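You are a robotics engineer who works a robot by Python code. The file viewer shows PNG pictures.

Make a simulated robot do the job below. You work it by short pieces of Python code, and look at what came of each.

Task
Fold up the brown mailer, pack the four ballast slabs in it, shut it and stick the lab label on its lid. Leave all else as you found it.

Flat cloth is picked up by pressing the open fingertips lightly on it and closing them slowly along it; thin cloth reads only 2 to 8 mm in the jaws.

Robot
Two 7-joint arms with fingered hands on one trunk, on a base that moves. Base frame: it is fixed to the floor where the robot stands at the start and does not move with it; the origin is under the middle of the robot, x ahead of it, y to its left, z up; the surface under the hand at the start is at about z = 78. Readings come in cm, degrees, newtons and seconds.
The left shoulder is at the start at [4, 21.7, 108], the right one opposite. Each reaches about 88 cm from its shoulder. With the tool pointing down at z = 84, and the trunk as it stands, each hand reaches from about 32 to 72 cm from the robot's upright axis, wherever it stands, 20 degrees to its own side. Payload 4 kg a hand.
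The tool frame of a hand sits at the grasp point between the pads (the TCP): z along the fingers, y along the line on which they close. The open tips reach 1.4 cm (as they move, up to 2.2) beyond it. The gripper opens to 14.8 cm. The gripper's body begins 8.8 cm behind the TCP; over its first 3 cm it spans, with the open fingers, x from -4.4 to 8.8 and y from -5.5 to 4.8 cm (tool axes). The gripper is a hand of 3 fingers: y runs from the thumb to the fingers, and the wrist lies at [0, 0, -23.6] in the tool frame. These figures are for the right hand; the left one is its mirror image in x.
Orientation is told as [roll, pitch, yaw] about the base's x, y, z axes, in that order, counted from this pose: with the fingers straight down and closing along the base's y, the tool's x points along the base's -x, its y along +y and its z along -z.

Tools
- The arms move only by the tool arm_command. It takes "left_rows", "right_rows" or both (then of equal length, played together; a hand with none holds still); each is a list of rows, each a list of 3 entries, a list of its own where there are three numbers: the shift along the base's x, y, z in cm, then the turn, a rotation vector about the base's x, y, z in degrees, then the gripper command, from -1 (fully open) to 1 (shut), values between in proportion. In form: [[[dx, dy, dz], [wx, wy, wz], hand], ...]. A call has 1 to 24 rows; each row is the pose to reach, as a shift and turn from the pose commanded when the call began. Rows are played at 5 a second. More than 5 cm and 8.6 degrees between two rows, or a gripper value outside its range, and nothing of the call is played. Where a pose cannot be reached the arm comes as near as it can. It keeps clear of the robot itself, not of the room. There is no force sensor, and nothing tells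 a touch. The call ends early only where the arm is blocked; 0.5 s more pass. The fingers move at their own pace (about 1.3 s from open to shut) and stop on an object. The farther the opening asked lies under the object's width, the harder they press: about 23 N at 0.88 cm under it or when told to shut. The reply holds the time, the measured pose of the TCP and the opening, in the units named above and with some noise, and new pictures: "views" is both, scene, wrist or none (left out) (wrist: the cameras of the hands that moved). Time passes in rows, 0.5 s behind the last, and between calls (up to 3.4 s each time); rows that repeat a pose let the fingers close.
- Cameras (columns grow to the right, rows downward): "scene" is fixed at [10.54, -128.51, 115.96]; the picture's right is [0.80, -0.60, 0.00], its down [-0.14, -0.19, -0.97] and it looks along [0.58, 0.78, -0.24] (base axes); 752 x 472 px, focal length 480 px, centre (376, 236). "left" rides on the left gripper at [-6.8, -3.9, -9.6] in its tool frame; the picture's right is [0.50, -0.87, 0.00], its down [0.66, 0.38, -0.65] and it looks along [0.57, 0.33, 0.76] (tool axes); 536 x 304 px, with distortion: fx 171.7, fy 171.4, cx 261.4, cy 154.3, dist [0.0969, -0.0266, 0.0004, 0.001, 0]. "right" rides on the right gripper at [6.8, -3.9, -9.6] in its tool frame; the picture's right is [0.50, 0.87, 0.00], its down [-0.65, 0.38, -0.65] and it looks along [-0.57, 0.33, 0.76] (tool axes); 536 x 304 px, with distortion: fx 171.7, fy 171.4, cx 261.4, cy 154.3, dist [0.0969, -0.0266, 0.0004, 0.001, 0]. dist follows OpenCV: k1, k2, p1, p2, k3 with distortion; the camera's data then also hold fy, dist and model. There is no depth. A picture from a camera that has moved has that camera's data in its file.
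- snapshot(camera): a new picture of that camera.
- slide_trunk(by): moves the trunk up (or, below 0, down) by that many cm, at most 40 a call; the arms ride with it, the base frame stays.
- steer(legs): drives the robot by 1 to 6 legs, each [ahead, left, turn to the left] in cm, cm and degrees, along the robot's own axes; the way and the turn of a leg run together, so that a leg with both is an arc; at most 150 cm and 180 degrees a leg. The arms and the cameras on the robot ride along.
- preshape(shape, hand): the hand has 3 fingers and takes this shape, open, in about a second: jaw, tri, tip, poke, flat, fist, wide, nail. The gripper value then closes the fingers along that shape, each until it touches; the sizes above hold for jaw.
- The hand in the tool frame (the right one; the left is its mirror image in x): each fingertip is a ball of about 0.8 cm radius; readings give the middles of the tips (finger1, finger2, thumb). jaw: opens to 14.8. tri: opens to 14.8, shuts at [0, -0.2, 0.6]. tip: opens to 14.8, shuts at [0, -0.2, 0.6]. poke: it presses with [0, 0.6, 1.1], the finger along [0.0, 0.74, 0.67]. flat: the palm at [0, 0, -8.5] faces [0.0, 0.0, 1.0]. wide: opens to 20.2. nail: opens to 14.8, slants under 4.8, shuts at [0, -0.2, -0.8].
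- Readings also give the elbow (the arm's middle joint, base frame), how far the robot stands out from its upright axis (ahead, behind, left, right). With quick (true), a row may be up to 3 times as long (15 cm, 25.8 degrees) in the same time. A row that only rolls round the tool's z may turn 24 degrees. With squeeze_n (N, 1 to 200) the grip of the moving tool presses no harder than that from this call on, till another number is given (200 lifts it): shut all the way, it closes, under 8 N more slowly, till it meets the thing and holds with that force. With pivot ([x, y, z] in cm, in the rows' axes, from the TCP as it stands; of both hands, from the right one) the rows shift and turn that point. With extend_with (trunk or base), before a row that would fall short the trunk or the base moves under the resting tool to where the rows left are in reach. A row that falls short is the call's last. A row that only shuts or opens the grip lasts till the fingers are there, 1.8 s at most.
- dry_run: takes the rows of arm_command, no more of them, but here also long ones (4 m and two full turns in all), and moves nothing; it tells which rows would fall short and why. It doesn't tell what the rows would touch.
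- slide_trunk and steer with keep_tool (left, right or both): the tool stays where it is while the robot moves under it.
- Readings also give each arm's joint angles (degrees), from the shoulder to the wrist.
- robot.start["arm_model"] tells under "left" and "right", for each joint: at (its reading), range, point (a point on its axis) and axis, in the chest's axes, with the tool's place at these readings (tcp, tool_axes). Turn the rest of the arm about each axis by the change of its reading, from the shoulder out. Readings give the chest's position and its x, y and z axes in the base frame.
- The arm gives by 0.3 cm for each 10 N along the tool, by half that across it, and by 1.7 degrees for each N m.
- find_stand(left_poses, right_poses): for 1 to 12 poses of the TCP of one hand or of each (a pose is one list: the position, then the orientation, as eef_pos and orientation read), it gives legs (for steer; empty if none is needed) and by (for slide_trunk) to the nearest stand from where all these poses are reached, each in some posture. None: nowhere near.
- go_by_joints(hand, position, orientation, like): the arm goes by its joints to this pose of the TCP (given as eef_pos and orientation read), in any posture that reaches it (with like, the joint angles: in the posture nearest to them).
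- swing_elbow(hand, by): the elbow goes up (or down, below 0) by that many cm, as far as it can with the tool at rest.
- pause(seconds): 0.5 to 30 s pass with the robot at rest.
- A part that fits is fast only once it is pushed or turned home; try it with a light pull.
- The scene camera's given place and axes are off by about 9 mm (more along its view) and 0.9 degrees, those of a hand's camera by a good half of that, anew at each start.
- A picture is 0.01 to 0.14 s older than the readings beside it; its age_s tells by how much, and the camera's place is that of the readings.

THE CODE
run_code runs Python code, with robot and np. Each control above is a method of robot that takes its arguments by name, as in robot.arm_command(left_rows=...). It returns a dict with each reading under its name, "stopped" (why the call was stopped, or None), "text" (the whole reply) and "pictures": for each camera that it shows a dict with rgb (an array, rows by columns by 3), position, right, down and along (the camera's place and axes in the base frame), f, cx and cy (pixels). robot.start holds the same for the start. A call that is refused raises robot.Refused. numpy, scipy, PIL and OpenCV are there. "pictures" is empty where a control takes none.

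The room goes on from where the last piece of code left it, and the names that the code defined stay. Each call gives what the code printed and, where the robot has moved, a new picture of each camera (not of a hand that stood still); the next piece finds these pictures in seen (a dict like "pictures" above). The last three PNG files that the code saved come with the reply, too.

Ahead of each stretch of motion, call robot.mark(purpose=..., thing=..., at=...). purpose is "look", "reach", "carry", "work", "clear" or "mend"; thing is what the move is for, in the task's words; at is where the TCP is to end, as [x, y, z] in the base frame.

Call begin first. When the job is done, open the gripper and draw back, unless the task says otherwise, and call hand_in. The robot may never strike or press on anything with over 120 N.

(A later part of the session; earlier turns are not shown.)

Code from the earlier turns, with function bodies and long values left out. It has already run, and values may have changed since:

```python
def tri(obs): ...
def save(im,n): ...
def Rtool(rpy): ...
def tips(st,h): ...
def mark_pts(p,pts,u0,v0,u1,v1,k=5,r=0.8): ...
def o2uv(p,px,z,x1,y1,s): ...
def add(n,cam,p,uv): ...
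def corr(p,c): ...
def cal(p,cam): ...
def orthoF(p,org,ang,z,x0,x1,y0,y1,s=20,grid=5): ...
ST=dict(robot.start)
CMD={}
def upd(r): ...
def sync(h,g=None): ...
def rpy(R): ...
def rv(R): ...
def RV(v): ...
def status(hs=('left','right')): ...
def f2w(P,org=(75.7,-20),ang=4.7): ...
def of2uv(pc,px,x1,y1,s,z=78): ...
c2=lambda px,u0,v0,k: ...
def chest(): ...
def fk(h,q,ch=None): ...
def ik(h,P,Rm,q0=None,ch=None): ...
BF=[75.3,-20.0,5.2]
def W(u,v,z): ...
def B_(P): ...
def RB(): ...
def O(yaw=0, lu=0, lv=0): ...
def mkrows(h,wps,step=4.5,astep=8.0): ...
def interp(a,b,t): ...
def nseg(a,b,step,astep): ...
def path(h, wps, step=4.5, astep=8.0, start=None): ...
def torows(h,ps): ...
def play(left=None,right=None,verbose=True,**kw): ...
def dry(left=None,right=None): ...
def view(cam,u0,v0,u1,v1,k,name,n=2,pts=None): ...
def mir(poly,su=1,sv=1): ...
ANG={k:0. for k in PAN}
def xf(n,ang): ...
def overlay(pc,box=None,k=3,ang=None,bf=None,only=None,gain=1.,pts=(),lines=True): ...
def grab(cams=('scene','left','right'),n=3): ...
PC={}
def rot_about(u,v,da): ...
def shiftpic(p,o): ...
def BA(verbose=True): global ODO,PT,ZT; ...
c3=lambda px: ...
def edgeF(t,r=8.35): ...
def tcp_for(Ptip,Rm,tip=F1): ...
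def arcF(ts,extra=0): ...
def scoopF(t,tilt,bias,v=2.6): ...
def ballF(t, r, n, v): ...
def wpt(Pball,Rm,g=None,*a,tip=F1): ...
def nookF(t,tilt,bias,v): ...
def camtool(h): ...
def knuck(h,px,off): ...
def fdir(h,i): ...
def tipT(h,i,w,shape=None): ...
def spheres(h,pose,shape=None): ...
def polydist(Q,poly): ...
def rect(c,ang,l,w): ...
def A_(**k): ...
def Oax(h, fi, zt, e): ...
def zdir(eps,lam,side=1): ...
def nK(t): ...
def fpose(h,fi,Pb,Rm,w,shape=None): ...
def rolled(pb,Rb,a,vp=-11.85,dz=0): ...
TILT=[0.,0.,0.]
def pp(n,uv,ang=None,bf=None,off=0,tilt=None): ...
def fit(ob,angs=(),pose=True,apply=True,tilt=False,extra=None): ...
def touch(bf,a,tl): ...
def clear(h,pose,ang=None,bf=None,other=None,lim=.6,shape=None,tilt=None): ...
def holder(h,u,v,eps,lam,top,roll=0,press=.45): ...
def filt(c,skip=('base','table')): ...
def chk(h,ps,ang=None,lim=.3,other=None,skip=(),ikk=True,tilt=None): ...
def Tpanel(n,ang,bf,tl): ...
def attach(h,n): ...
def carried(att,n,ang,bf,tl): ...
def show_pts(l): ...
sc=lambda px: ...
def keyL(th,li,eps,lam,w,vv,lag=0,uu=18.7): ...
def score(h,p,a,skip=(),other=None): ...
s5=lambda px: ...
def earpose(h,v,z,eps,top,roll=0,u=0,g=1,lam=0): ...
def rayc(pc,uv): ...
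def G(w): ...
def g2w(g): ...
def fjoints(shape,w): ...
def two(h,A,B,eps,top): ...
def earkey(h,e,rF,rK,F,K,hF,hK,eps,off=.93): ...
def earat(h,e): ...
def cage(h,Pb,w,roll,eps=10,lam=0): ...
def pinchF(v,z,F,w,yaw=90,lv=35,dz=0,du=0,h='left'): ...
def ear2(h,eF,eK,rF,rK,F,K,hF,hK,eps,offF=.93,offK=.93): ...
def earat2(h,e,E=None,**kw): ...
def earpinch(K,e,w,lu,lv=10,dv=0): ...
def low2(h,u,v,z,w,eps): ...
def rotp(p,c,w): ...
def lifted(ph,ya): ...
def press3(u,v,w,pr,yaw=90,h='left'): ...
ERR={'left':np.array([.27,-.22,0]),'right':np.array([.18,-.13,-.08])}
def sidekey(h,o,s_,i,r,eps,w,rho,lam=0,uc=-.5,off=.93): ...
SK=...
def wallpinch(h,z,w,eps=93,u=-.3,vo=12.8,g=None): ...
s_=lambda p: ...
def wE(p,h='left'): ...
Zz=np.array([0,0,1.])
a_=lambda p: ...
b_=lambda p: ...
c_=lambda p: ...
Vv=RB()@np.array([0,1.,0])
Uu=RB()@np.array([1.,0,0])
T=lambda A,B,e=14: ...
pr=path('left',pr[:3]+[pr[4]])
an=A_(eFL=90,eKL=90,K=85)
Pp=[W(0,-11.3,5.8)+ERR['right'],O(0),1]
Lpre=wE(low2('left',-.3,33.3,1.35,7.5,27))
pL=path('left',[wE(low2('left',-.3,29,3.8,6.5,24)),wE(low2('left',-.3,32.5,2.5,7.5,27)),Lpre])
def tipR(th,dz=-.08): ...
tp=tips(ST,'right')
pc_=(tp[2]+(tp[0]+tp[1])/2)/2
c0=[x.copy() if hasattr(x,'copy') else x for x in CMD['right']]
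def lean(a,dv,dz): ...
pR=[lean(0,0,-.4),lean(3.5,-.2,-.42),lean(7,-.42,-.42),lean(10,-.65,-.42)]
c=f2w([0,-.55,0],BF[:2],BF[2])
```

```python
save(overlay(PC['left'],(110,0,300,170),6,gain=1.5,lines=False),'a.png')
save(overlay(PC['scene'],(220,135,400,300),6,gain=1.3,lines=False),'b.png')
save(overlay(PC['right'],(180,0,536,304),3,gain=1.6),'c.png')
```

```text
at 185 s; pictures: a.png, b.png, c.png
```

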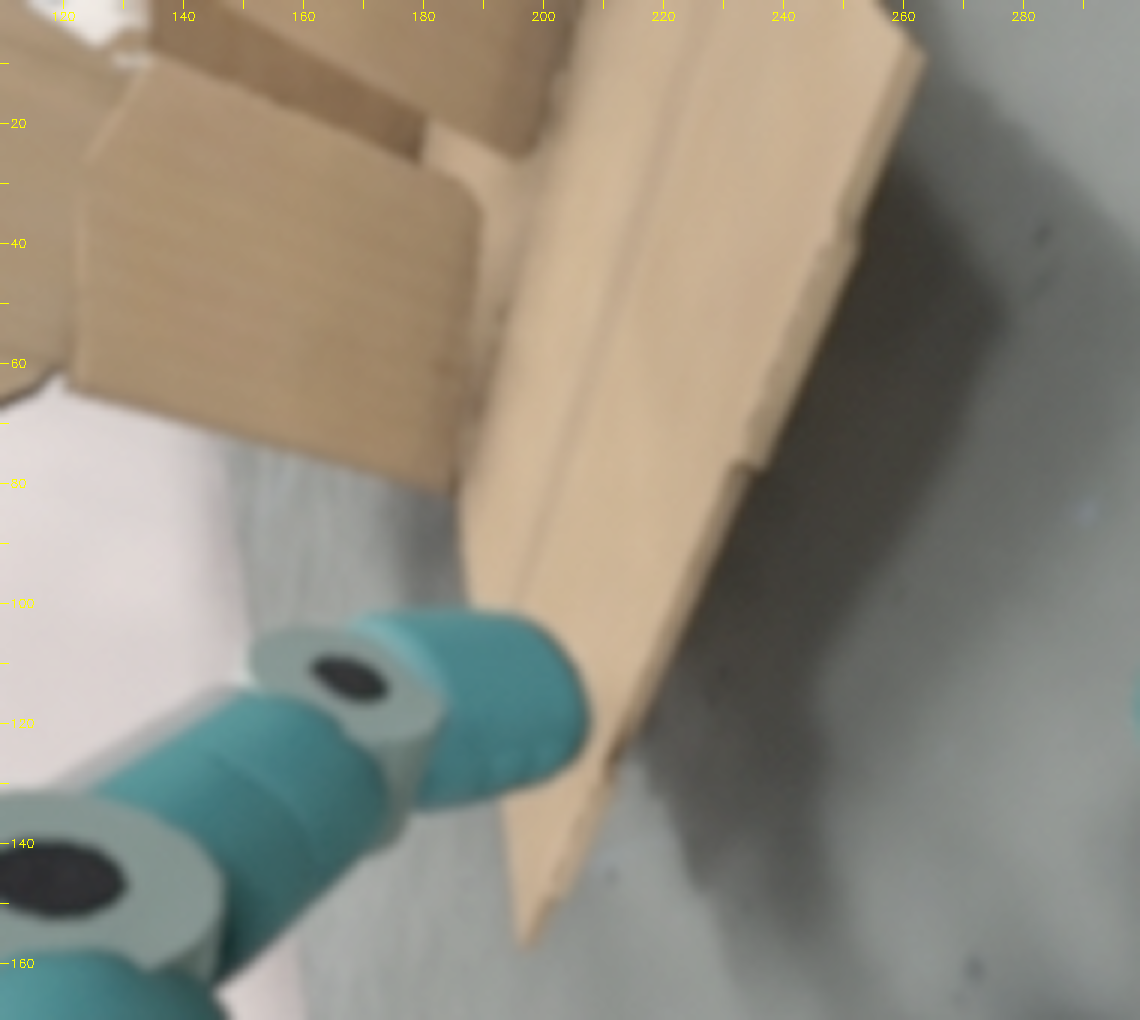

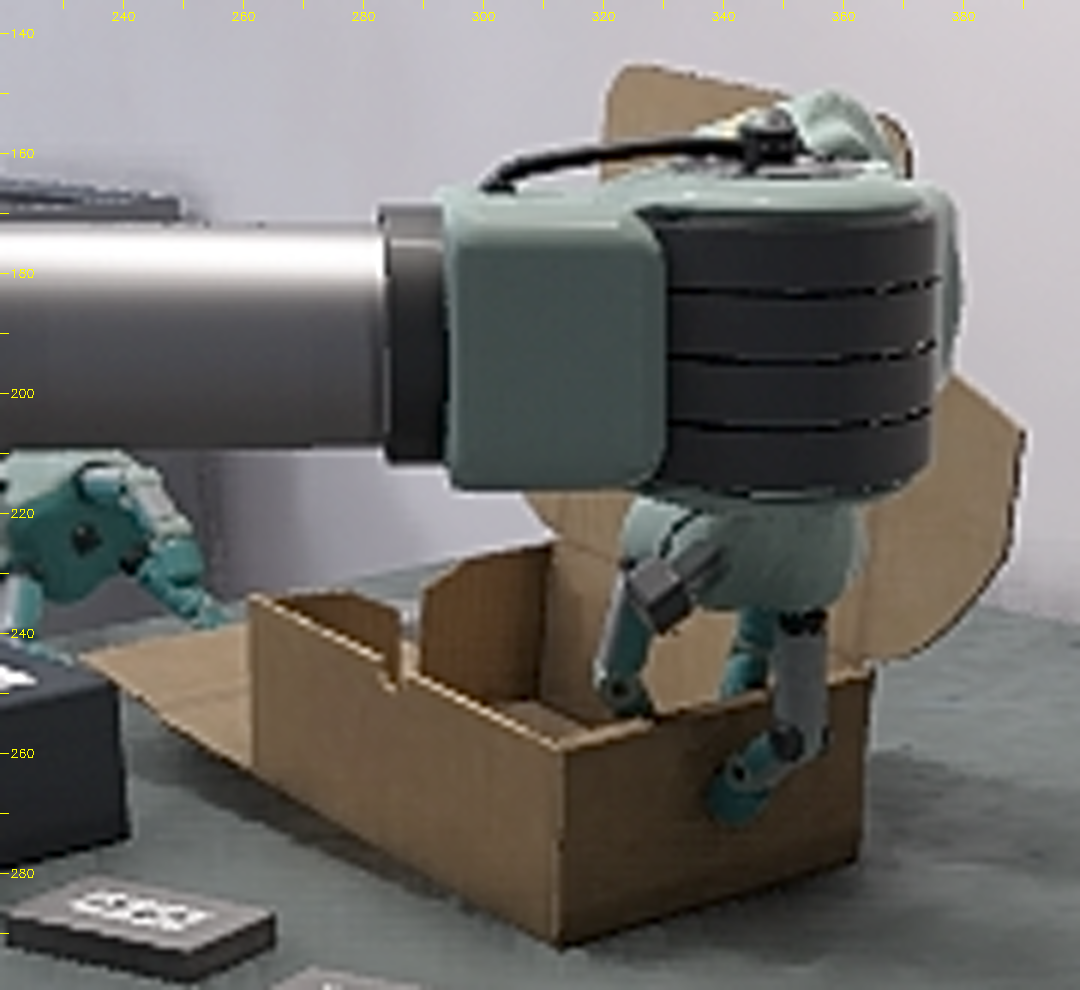

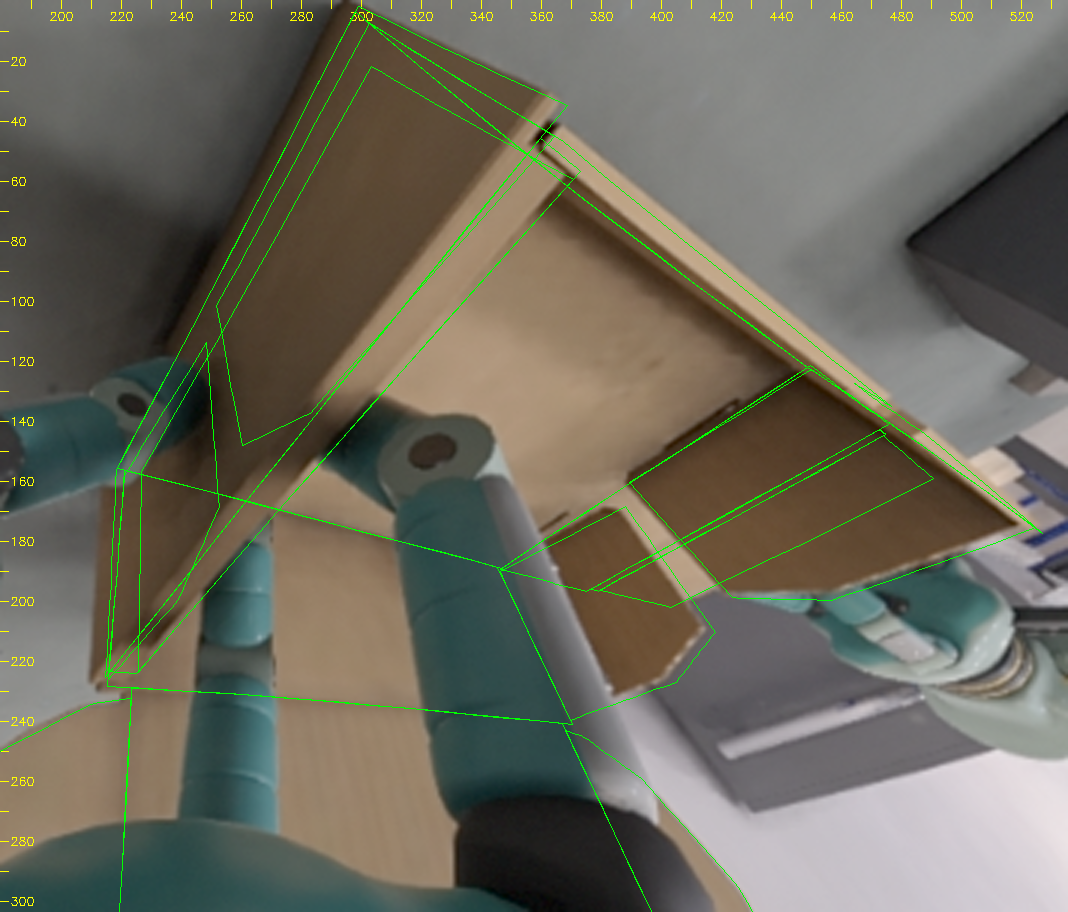

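```python
a_=lambda p:c2(p,110,0,6);b_=lambda p:c2(p,220,135,6);c_=lambda p:c2(p,180,0,3)
ob=[('iL',(-7.2,28.95),'left',a_((918,52))),('iL',(7.2,28.95),'left',a_((528,945))),('K',(16.1,11.55),'left',a_((62,385))),('base',(7.75,11.6),'left',a_((455,495))),('eFL',(-8.05,18.9),'left',a_((522,160))),
('iL',(-7.2,28.95),'scene',b_((85,658))),('F',(-16.1,11.55),'scene',b_((252,598))),('base',(-7.75,-11.85),'scene',b_((560,945))),('base',(7.75,-11.85),'scene',b_((858,858))),('flR',(28.2,-18.4),'scene',b_((1025,432))),('oR',(-7.85,-20.2),'scene',b_((560,750))),
('base',(-7.75,-11.85),'right',c_((345,3))),('F',(-16.1,11.55),'right',c_((1025,525))),('eFL',(-8.05,18.9),'right',c_((625,480))),('eFL',(-14.3,18.9),'right',c_((725,595))),('oR',(7.85,-20.2),'right',c_((95,683)))]
fit(ob,angs=('K','lid','eFL','oL'),tilt=True,extra=lambda bf,a,tl:np.array([(tl[2]-11.95*np.sin(np.radians(tl[0])))*20,tl[1]*5]))
print(B_(pp('iL',[(-7.2,28.95),(7.2,28.95)])),B_(tips(ST,'left')),B_(tips(ST,'right')))
```

```text
[ 68.   -20.62   6.52] [ 6.51 -0.12  1.39] {'K': 87.5, 'lid': -3.6, 'eFL': 96.5, 'oL': 0.1} [0.2 2.  0.4 2.8 3.7 2.1 2.1 0.9 0.3 1.5 0.2 2.1 8.2 1.8 0.3 1.6]
[[-7.20697089 28.76155721  4.79475638]
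 [ 7.19299679 28.76155721  4.82526615]] [[-0.20951175 31.35156159  7.2107687 ]
 [ 3.79136129 34.27660764  1.13495431]
 [-4.06653988 34.53647799  1.10744653]] [[ -0.60613198 -11.04249294   5.59612852]
 [  0.37478337 -10.96751928   5.48665696]
 [ -0.0212836  -12.80699644   5.09276012]]
at 185 s; pictures: none, as the robot has not moved
```

```python
Vv=RB()@np.array([0,1.,0]);Uu=RB()@np.array([1.,0,0])
TILT[:]=[0,0,0];ANG.update(K=85,lid=0,eFL=92,oL=0)
ERR['left']=np.array([.36,-.3,.08])
Lin=wE(low2('left',-.3,25.6,1.3,7.5,27))
pL=path('left',[(Lin[0],Lin[1],None,2.2)])
n=len(pL);print(n)
RH=press3(0,-9.5,9.4,.75,0,'right')
pR=[CMD['right']]*n+[lean(7,-.42,-.42),lean(3.5,-.2,-.4),lean(0,0,-.15)]
b=B_(c0[0])
pR+=path('right',[(W(b[0],b[1]+.1,b[2]),O(0),G(5)),(W(b[0],b[1]+.4,b[2]-.6),None,G(9.4)),(W(b[0],b[1]+1.0,4.0),None,None),(RH[0]+Zz*1.6,None,None),(RH[0]+Zz*.6,None,None),(RH[0],None,None)],start=pR[-1])
Lin2=wE(low2('left',-.3,25.6,1.3,5.5,27))
pL+=[pL[-1]]*5+[Lin2]
print(b,len(pR));chk('right',pR[n+3:],lim=.1,ikk=False)
robot.mark(purpose='reach',thing='left flap of the brown mailer',at=list(map(float,Lin2[0])))
play(pL,pR)
grab()
an=A_(oL=9,sL=1,iL=1)
save(overlay(PC['left'],(0,0,536,304),2,gain=1.5,ang=an),'a.png')
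save(overlay(PC['scene'],(200,130,470,340),4,ang=an),'b.png')
save(overlay(PC['right'],(180,0,536,304),3,gain=1.6,ang=an),'c.png')
```

```text
4
[  0.08335834 -11.22705482   5.65630084] 13
4 {'f1tip/base': -0.1, 'f2tip/base': -0.1} 
5 {'f1tip/base': -0.7, 'f2tip/base': -0.7, 'f1tip/table': -0.5, 'f2tip/table': -0.5, 'thtip/table': -0.5} 
left pos [64.93, 4.42, 81.1] err [-0.25  0.21 -0.23] rerr [-0.2 -0.1 -0.5] w 5.49 q [59.6, 51.9, -65.8, 68.9, -68.6, 88.2, 124.1] tips [[-2.9, 1.71, 0.46], [3.16, 1.81, 0.64], [-0.04, -3.47, 0.62]]
right pos [69.07, -29.91, 79.72] err [-0.15  0.25  0.72] rerr [0.7 0.1 0.1] w 9.37 q [89.1, 24.6, -96.3, 86.9, -120.8, 99.2, 121.3] tips [[4.79, 2.75, 0.63], [-4.68, 2.77, 0.52], [0.03, -5.46, 0.59]]
t 188.4 stopped None chest [14.37, -24.65, 107.62]
at 188 s; pictures: scene, right, left, a.png, b.png, c.png
```

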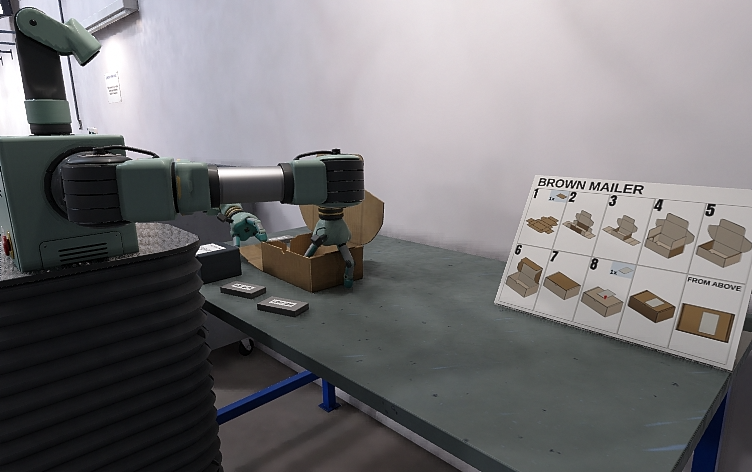

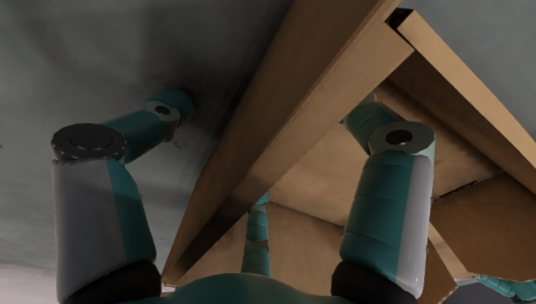

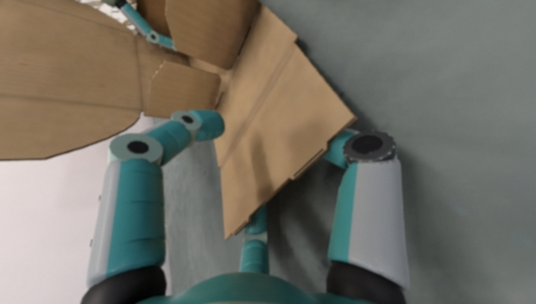

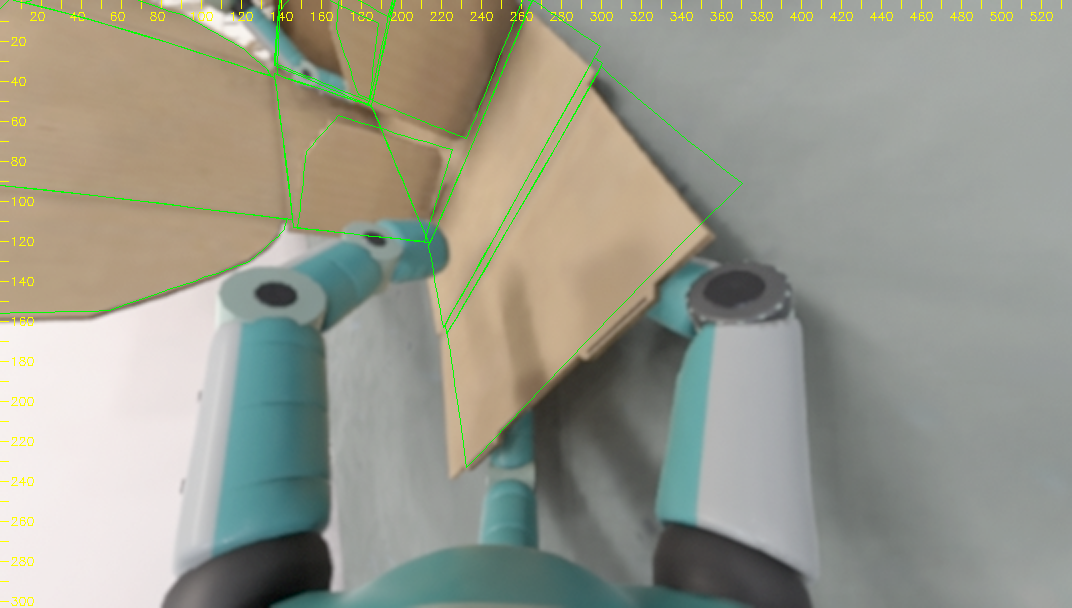

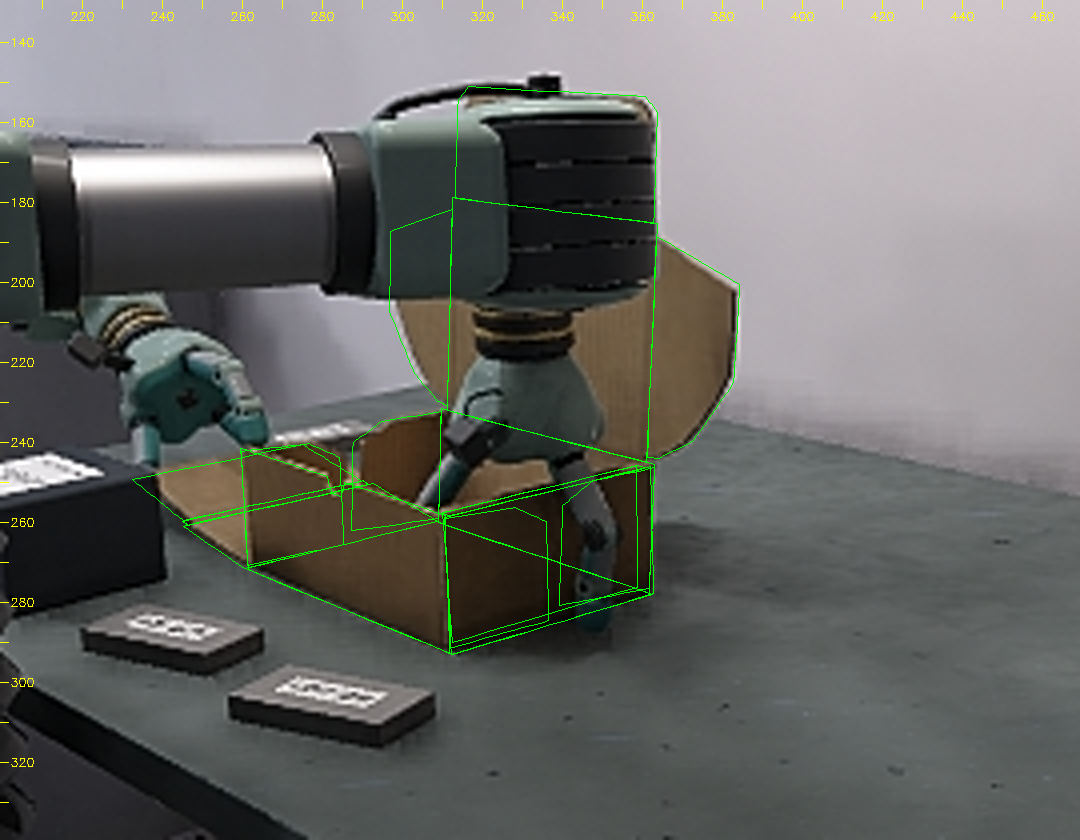

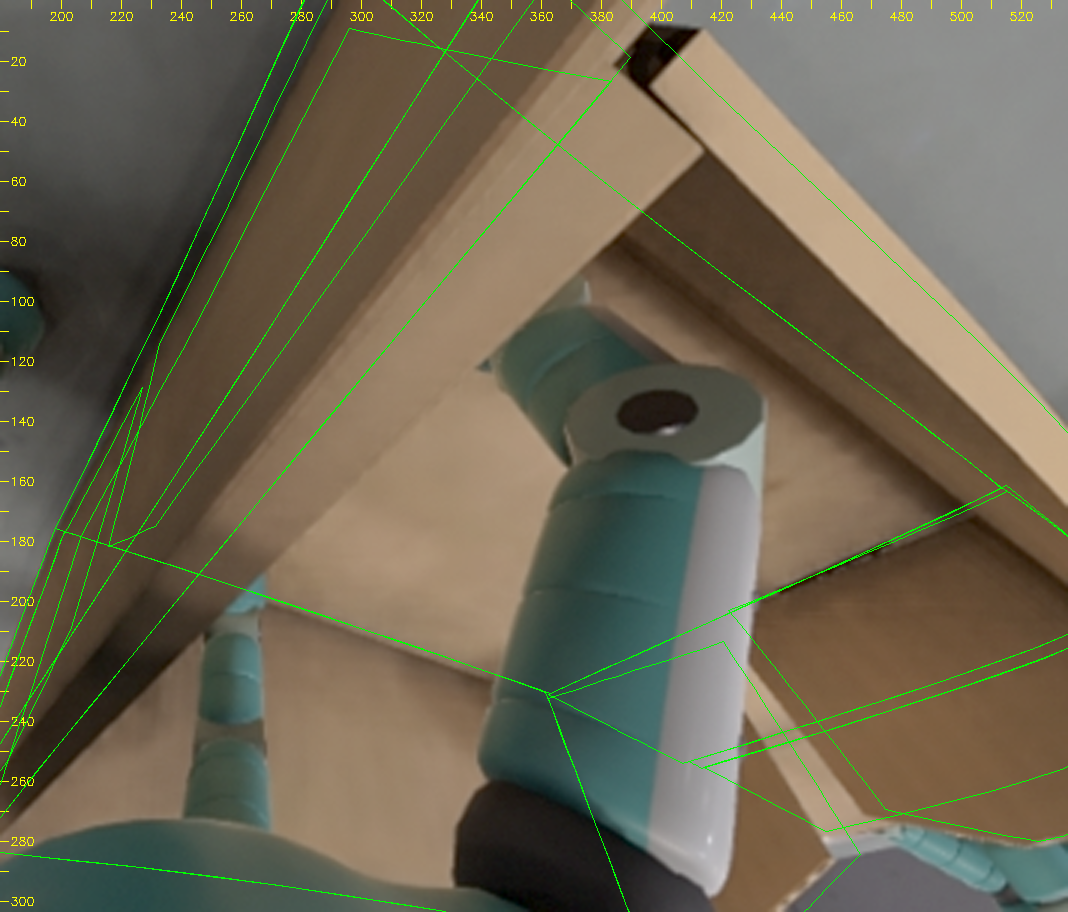

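```python
l_=lambda p:c2(p,0,0,2);s_=lambda p:c2(p,200,130,4)
save(overlay(PC['left'],(130,0,380,250),4,gain=1.5,lines=False),'a.png')
save(overlay(PC['scene'],(220,185,400,300),6,gain=1.3,lines=False),'b.png')
```

```text
at 188 s; pictures: a.png, b.png
```

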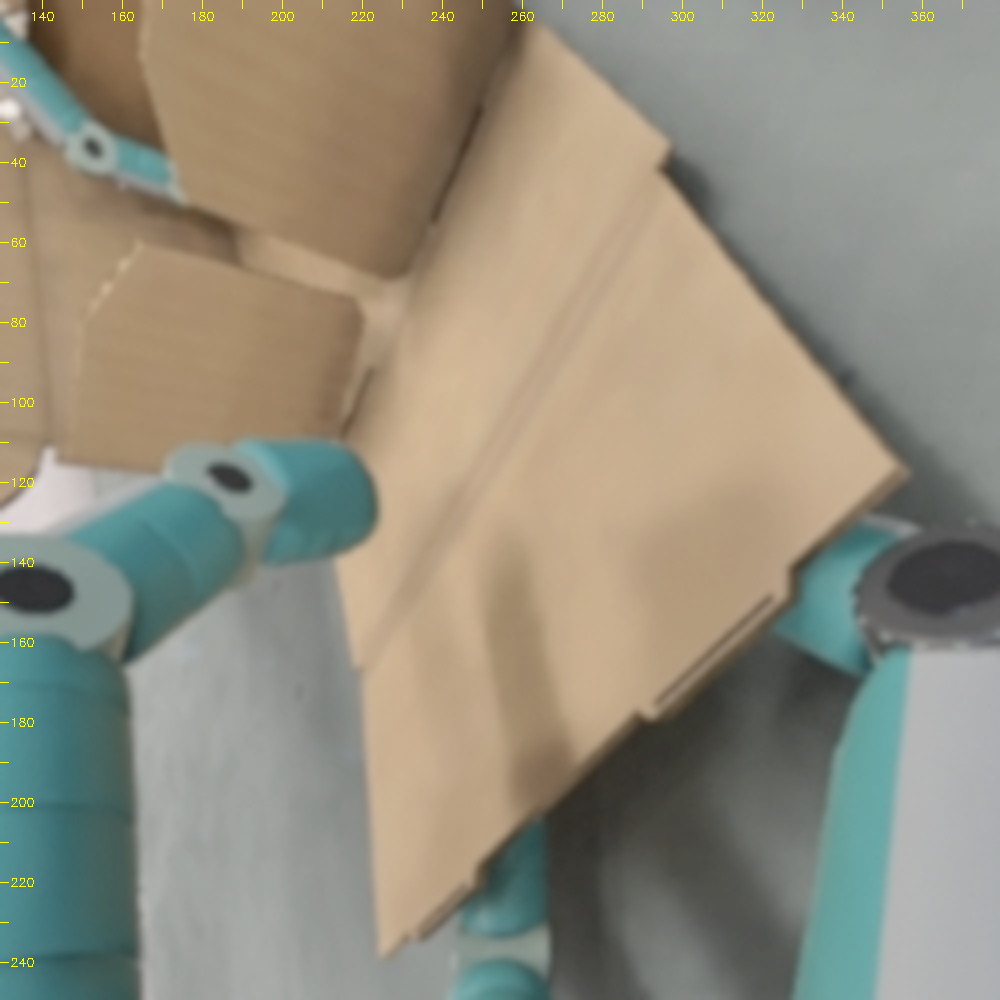

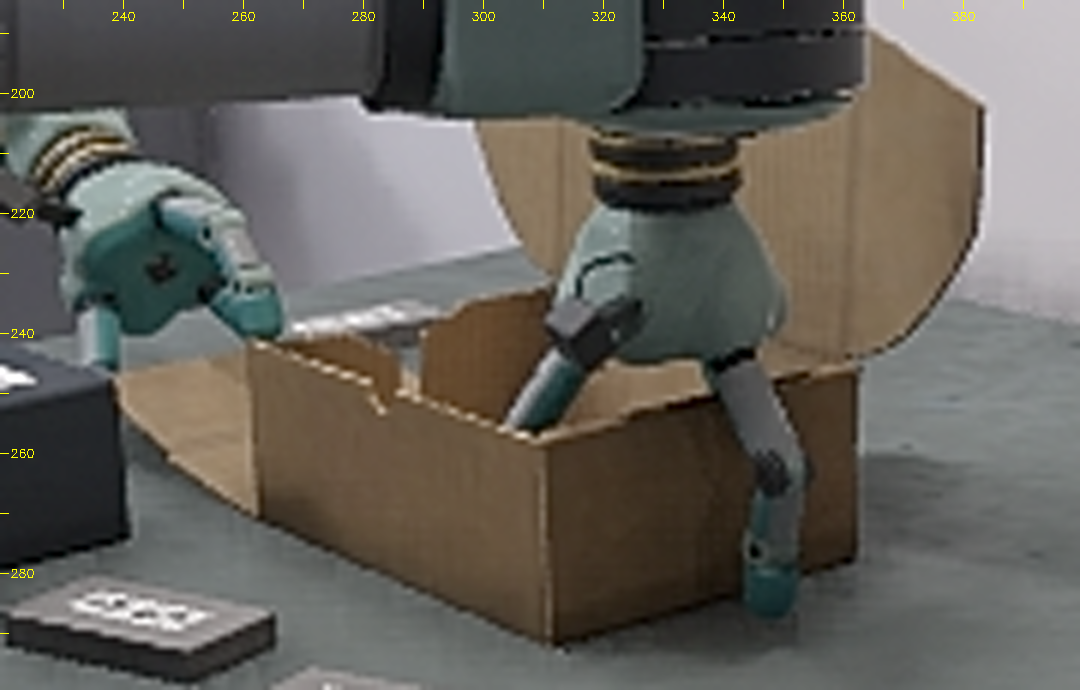

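```python
a_=lambda p:c2(p,130,0,4);b_=lambda p:c2(p,220,185,6)
ob=[('iL',(-7.2,28.95),'left',a_((905,472))),('iL',(7.2,28.95),'left',a_((385,955))),('oL',(-7.85,20.2),'left',a_((672,148))),('oL',(7.85,20.2),'left',a_((355,667))),('K',(16.1,11.55),'left',a_((55,462))),
('base',(-5.6,11.3),'left',a_((481,105))),('base',(-2.45,11.3),'left',a_((434,224))),('base',(2.45,11.3),'left',a_((372,368))),('base',(5.6,11.3),'left',a_((345,428))),
('F',(-16.1,11.55),'scene',b_((252,342))),('base',(-7.75,11.6),'scene',b_((260,518))),('base',(-7.75,-11.85),'scene',b_((550,645))),('base',(7.75,-11.85),'scene',b_((857,558))),('flR',(28.2,-18.4),'scene',b_((985,108))),('oL',(-7.85,20.2),'scene',b_((168,460)))]
ANG.update(oL=9,sL=2,iL=2)
fit(ob,angs=('K','lid','oL','iL','F'))
print(B_(tips(ST,'left')),B_(tips(ST,'right')))
save(overlay(PC['left'],(0,0,536,304),2,gain=1.5),'a.png')
ERR['left']=np.array([.28,-.22,.15])
KS=[sidekey('left',*k) for k in SK]
chk('left',[k[0] for k in KS[:11]],[k[1] for k in KS[:11]],lim=.5,other=[CMD['right']],skip=('/iL',))
```

```text
[ 67.96 -20.51   4.37] [0 0 0] {'K': 84.3, 'lid': -0.2, 'oL': 8.2, 'iL': 1.6, 'F': 93.5} [1.  2.8 0.9 1.1 2.2 3.3 2.2 2.  3.3 0.9 1.  1.6 1.3 1.6 1.1]
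[[-1.04271733 23.16456372  5.79855206]
 [ 2.0157351  25.43213346  1.07944237]
 [-4.15338139 25.21686791  1.19970257]] [[ -4.50595103  -6.88679803   1.02364377]
 [  4.9561413   -6.49942646   1.1338799 ]
 [  0.57010529 -14.9051093    0.96333921]]
last q [ 103.1   14.4 -102.7   80.5 -109.8  103.7  119.8]
at 188 s; pictures: a.png
```

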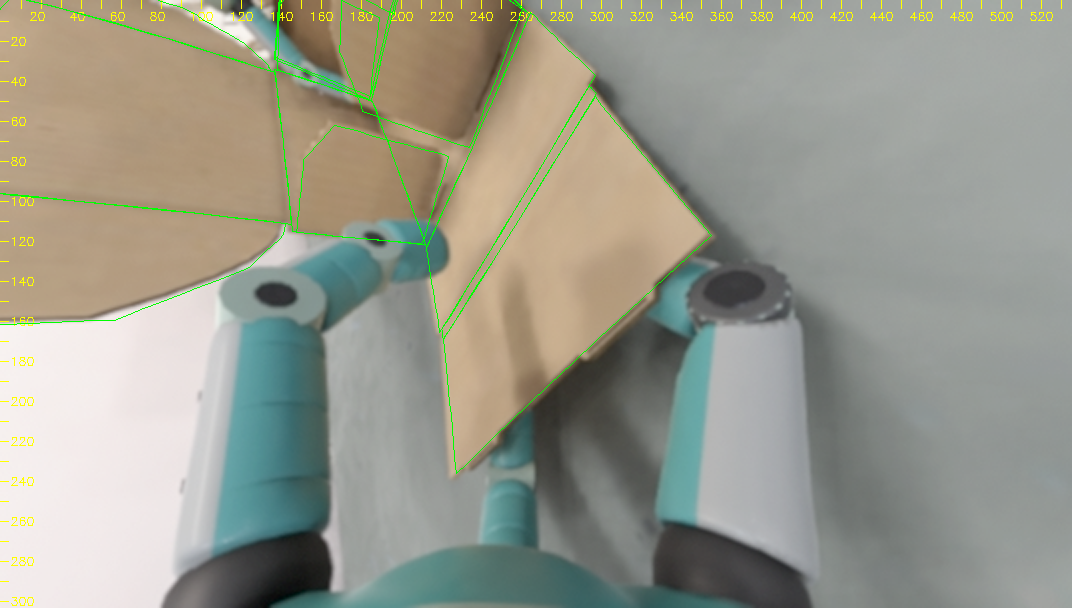

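```python
pL=path('left',[k[0] for k in KS[:7]],step=3.0)
print(len(pL));dry(pL)
robot.mark(purpose='work',thing='left side wall of the brown mailer',at=list(map(float,pL[-1][0])))
play(pL)
grab()
an=KS[6][1]
save(overlay(PC['left'],(0,0,536,304),2,gain=1.5,ang=an),'a.png')
save(overlay(PC['scene'],(200,130,470,340),4,ang=an),'b.png')
save(overlay(PC['right'],(300,100,536,304),4,gain=1.6,ang=an),'c.png')
```

```text
12
every row is in reach
left fingertips at the last pose, as now bent (base frame): [[66.2, -13.2, 97.1], [70.2, -11.0, 93.1], [64.1, -10.4, 92.3]]
left pos [66.88, -11.05, 94.48] err [-0.14  0.29  0.01] rerr [-0.1  0.1 -0.1] w 5.43 q [76.0, 40.6, -67.2, 83.5, -75.8, 82.4, 145.6] tips [[-2.99, 1.7, 0.63], [2.95, 1.68, 0.61], [-0.04, -3.47, 0.62]]
t 191.4 stopped None chest [14.49, -24.74, 107.51]
at 191 s; pictures: scene, left, a.png, b.png, c.png
```

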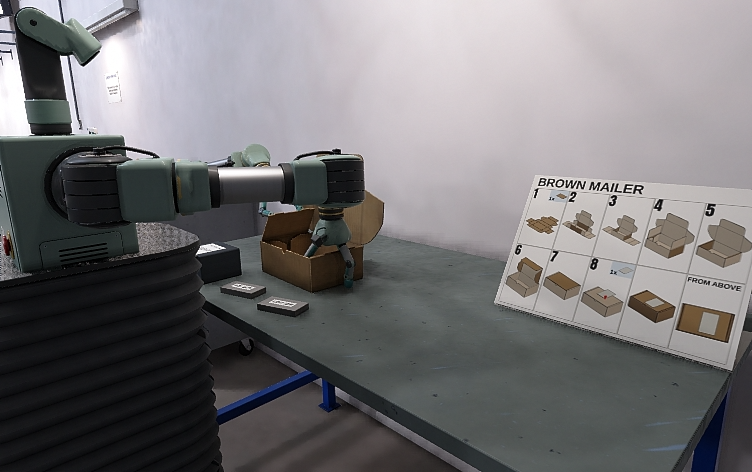

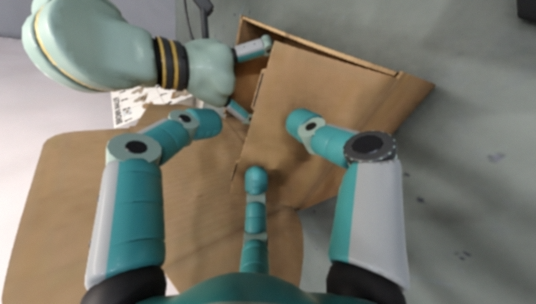

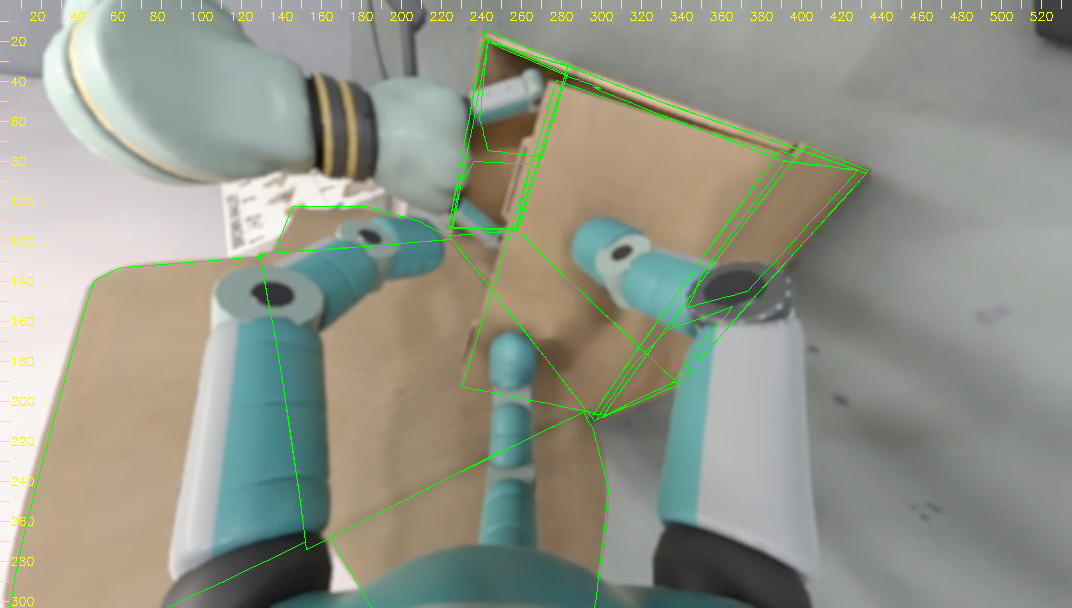

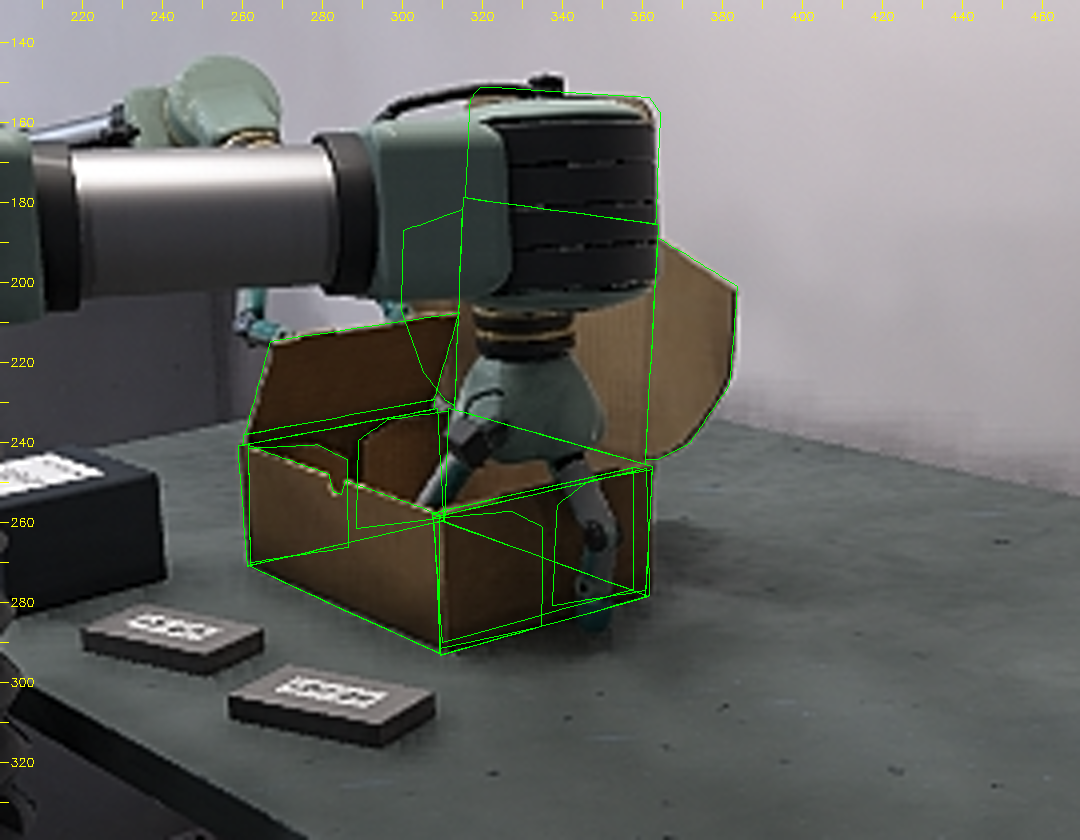

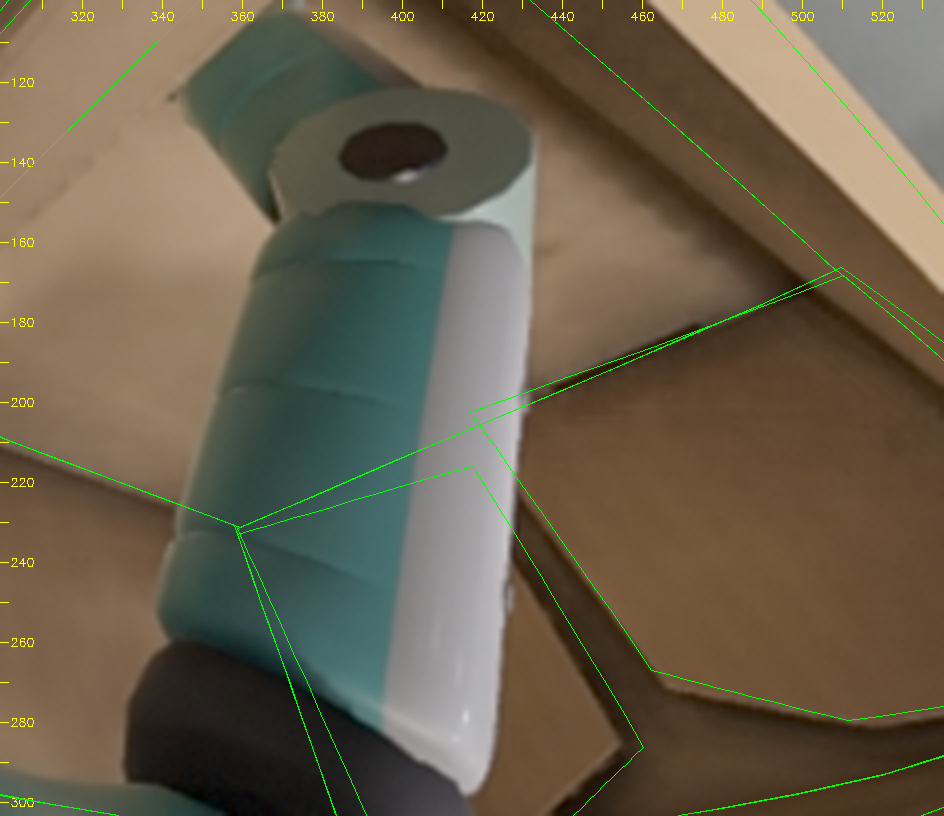

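```python
pL=path('left',[k[0] for k in KS[7:13]],step=3.0)
print(len(pL));chk('left',pL,KS[10][1],lim=.8,other=[CMD['right']],skip=('/iL','/sL'));dry(pL)
robot.mark(purpose='work',thing='left inner panel of the brown mailer',at=list(map(float,pL[-1][0])))
play(pL)
grab()
an=KS[12][1]
save(overlay(PC['left'],(0,0,536,304),2,gain=1.5,ang=an),'a.png')
save(overlay(PC['scene'],(200,130,470,340),4,ang=an),'b.png')
save(overlay(PC['right'],(300,100,536,304),4,gain=1.6,ang=an),'c.png')
```

```text
14
13 {'f1dist/F': 0.7} 
last q [ 100.8   15.9 -102.7   82.1 -111.5  102.3  120.9]
every row is in reach
left fingertips at the last pose, as now bent (base frame): [[64.0, -14.2, 86.3], [69.9, -13.8, 86.3], [66.6, -8.8, 86.6]]
left pos [66.98, -12.51, 86.97] err [-0.14  0.06  0.03] rerr [ 0.1 -0.1 -0.2] w 10.69 q [101.0, 16.9, -102.0, 84.1, -112.3, 102.9, 121.7] tips [[-5.6, 3.27, 0.53], [5.52, 3.09, 0.65], [0.01, -6.0, 0.64]]
t 194.9 stopped None chest [14.45, -24.98, 107.58]
at 195 s; pictures: scene, left, a.png, b.png, c.png
```

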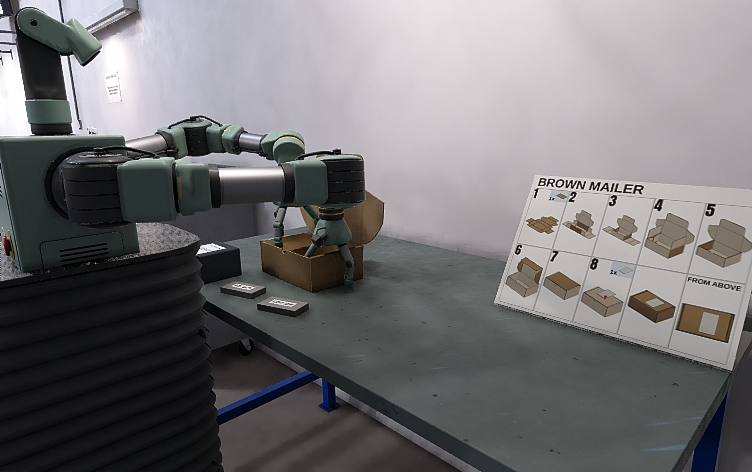

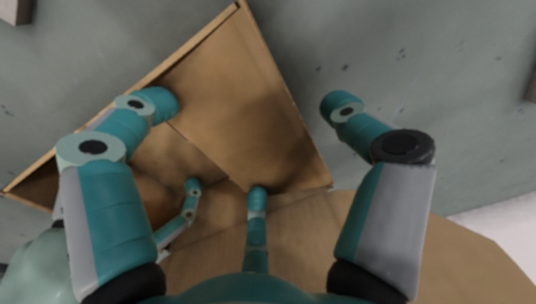

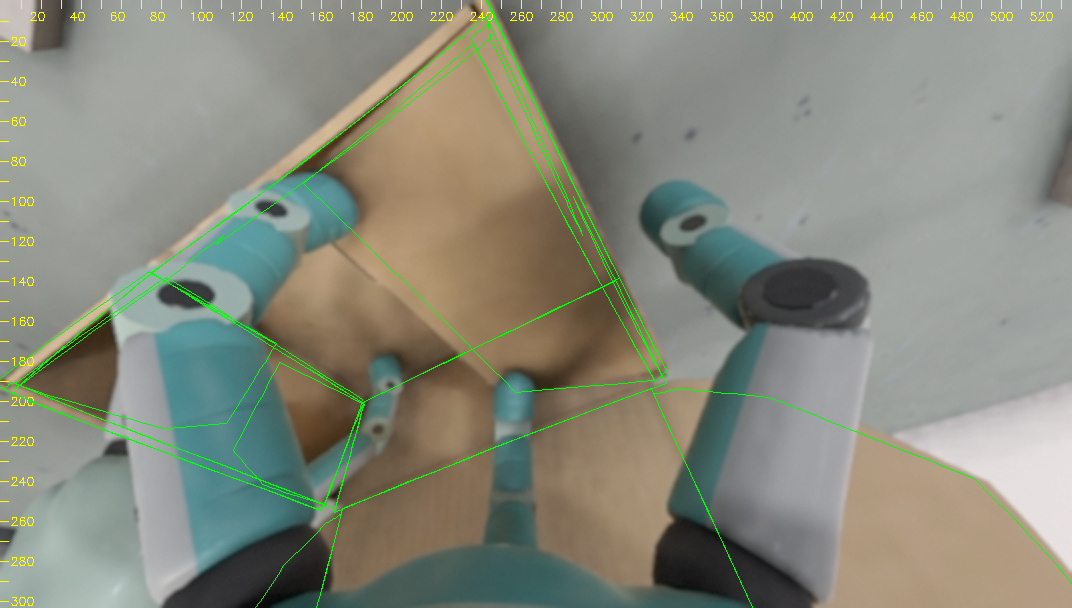

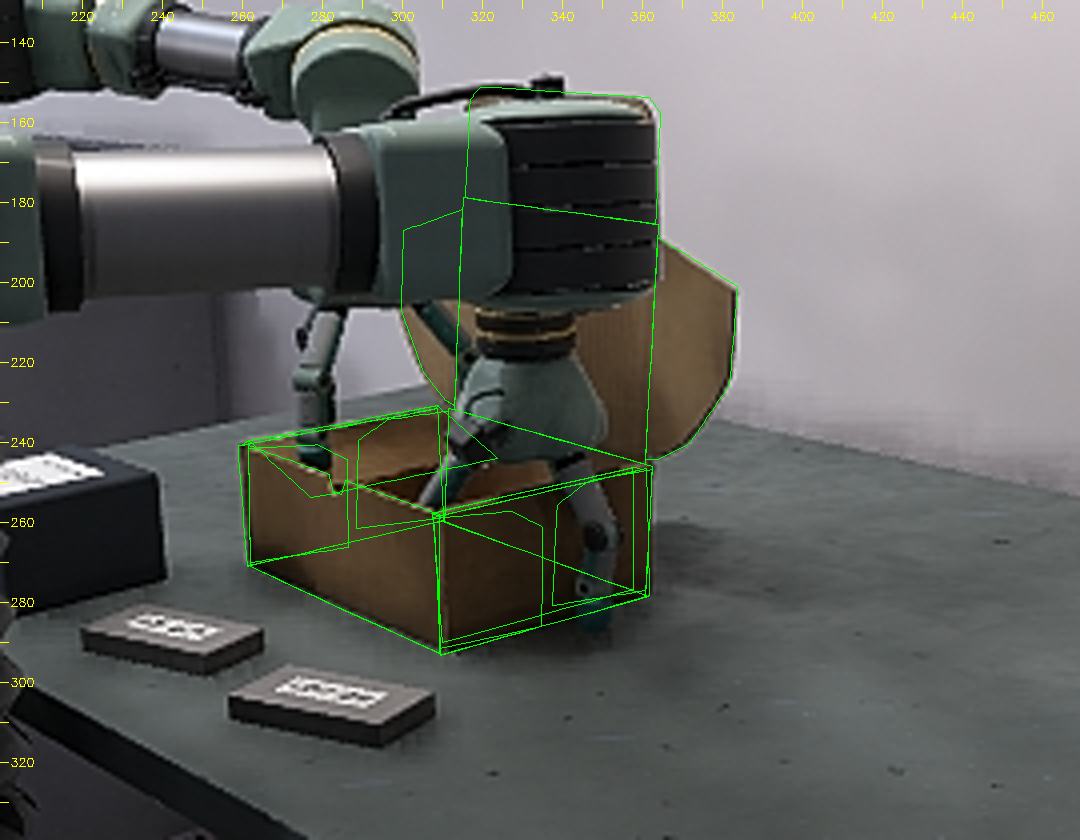

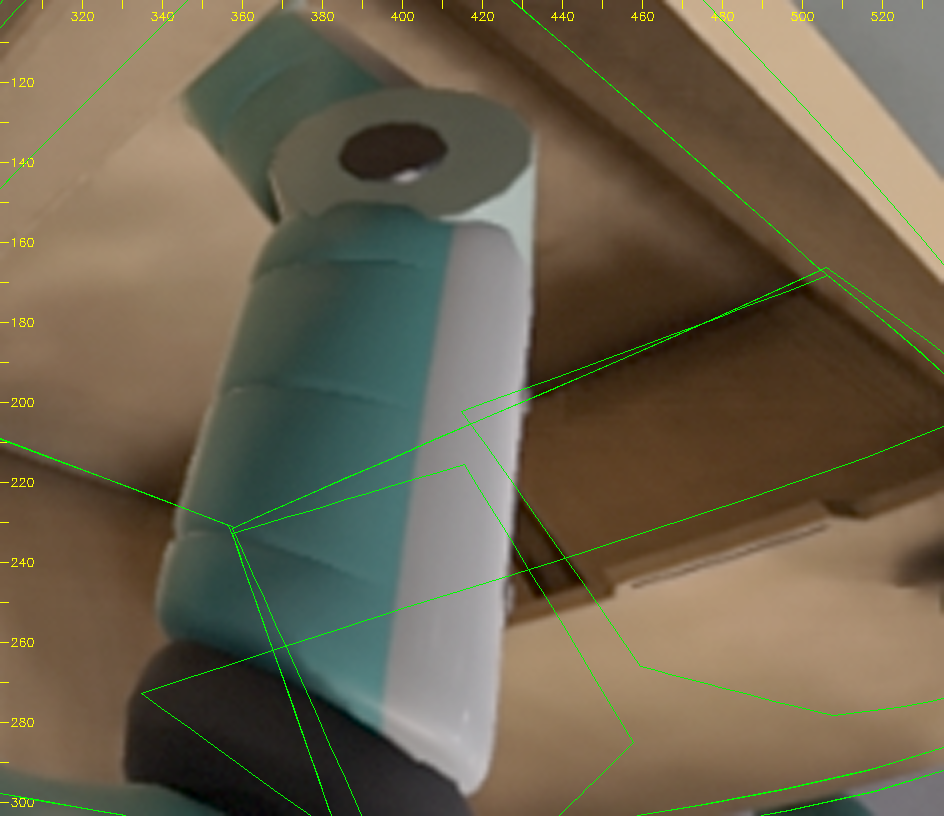

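```python
ERR['left']=np.array([.17,-.15,0])
KS=[sidekey('left',*k) for k in SK]
pL=path('left',[KS[13][0],KS[14][0],wallpinch('left',3.1,6.1,91,vo=13.05),wallpinch('left',1.6,5.6,93,vo=13.05)],step=1.2)
print(len(pL))
robot.mark(purpose='work',thing='left inner panel of the brown mailer',at=list(map(float,pL[-1][0])))
play(pL)
grab()
an=A_(oL=90,sL=84,iL=77)
save(overlay(PC['left'],(0,0,536,304),2,gain=1.5,ang=an),'a.png')
save(overlay(PC['right'],(300,100,536,304),4,gain=1.8,ang=an,only=['iL']),'c.png')
print(B_(tips(ST,'left')))
```

```text
8
left pos [66.97, -11.07, 80.12] err [-0.15  0.22  0.01] rerr [ 0.3  0.1 -0.3] w 4.91 q [94.1, 18.3, -103.7, 84.5, -116.0, 97.2, 124.1] tips [[-2.28, 1.45, 0.43], [2.35, 1.41, 0.47], [-0.03, -3.31, 0.5]]
t 197.1 stopped None chest [14.43, -24.93, 107.58]
[[-2.55858244  8.07739554  1.51122531]
 [ 2.07149193  8.09793263  1.46551338]
 [-0.28596415 12.8229333   1.71141885]]
at 197 s; pictures: scene, left, a.png, c.png
```

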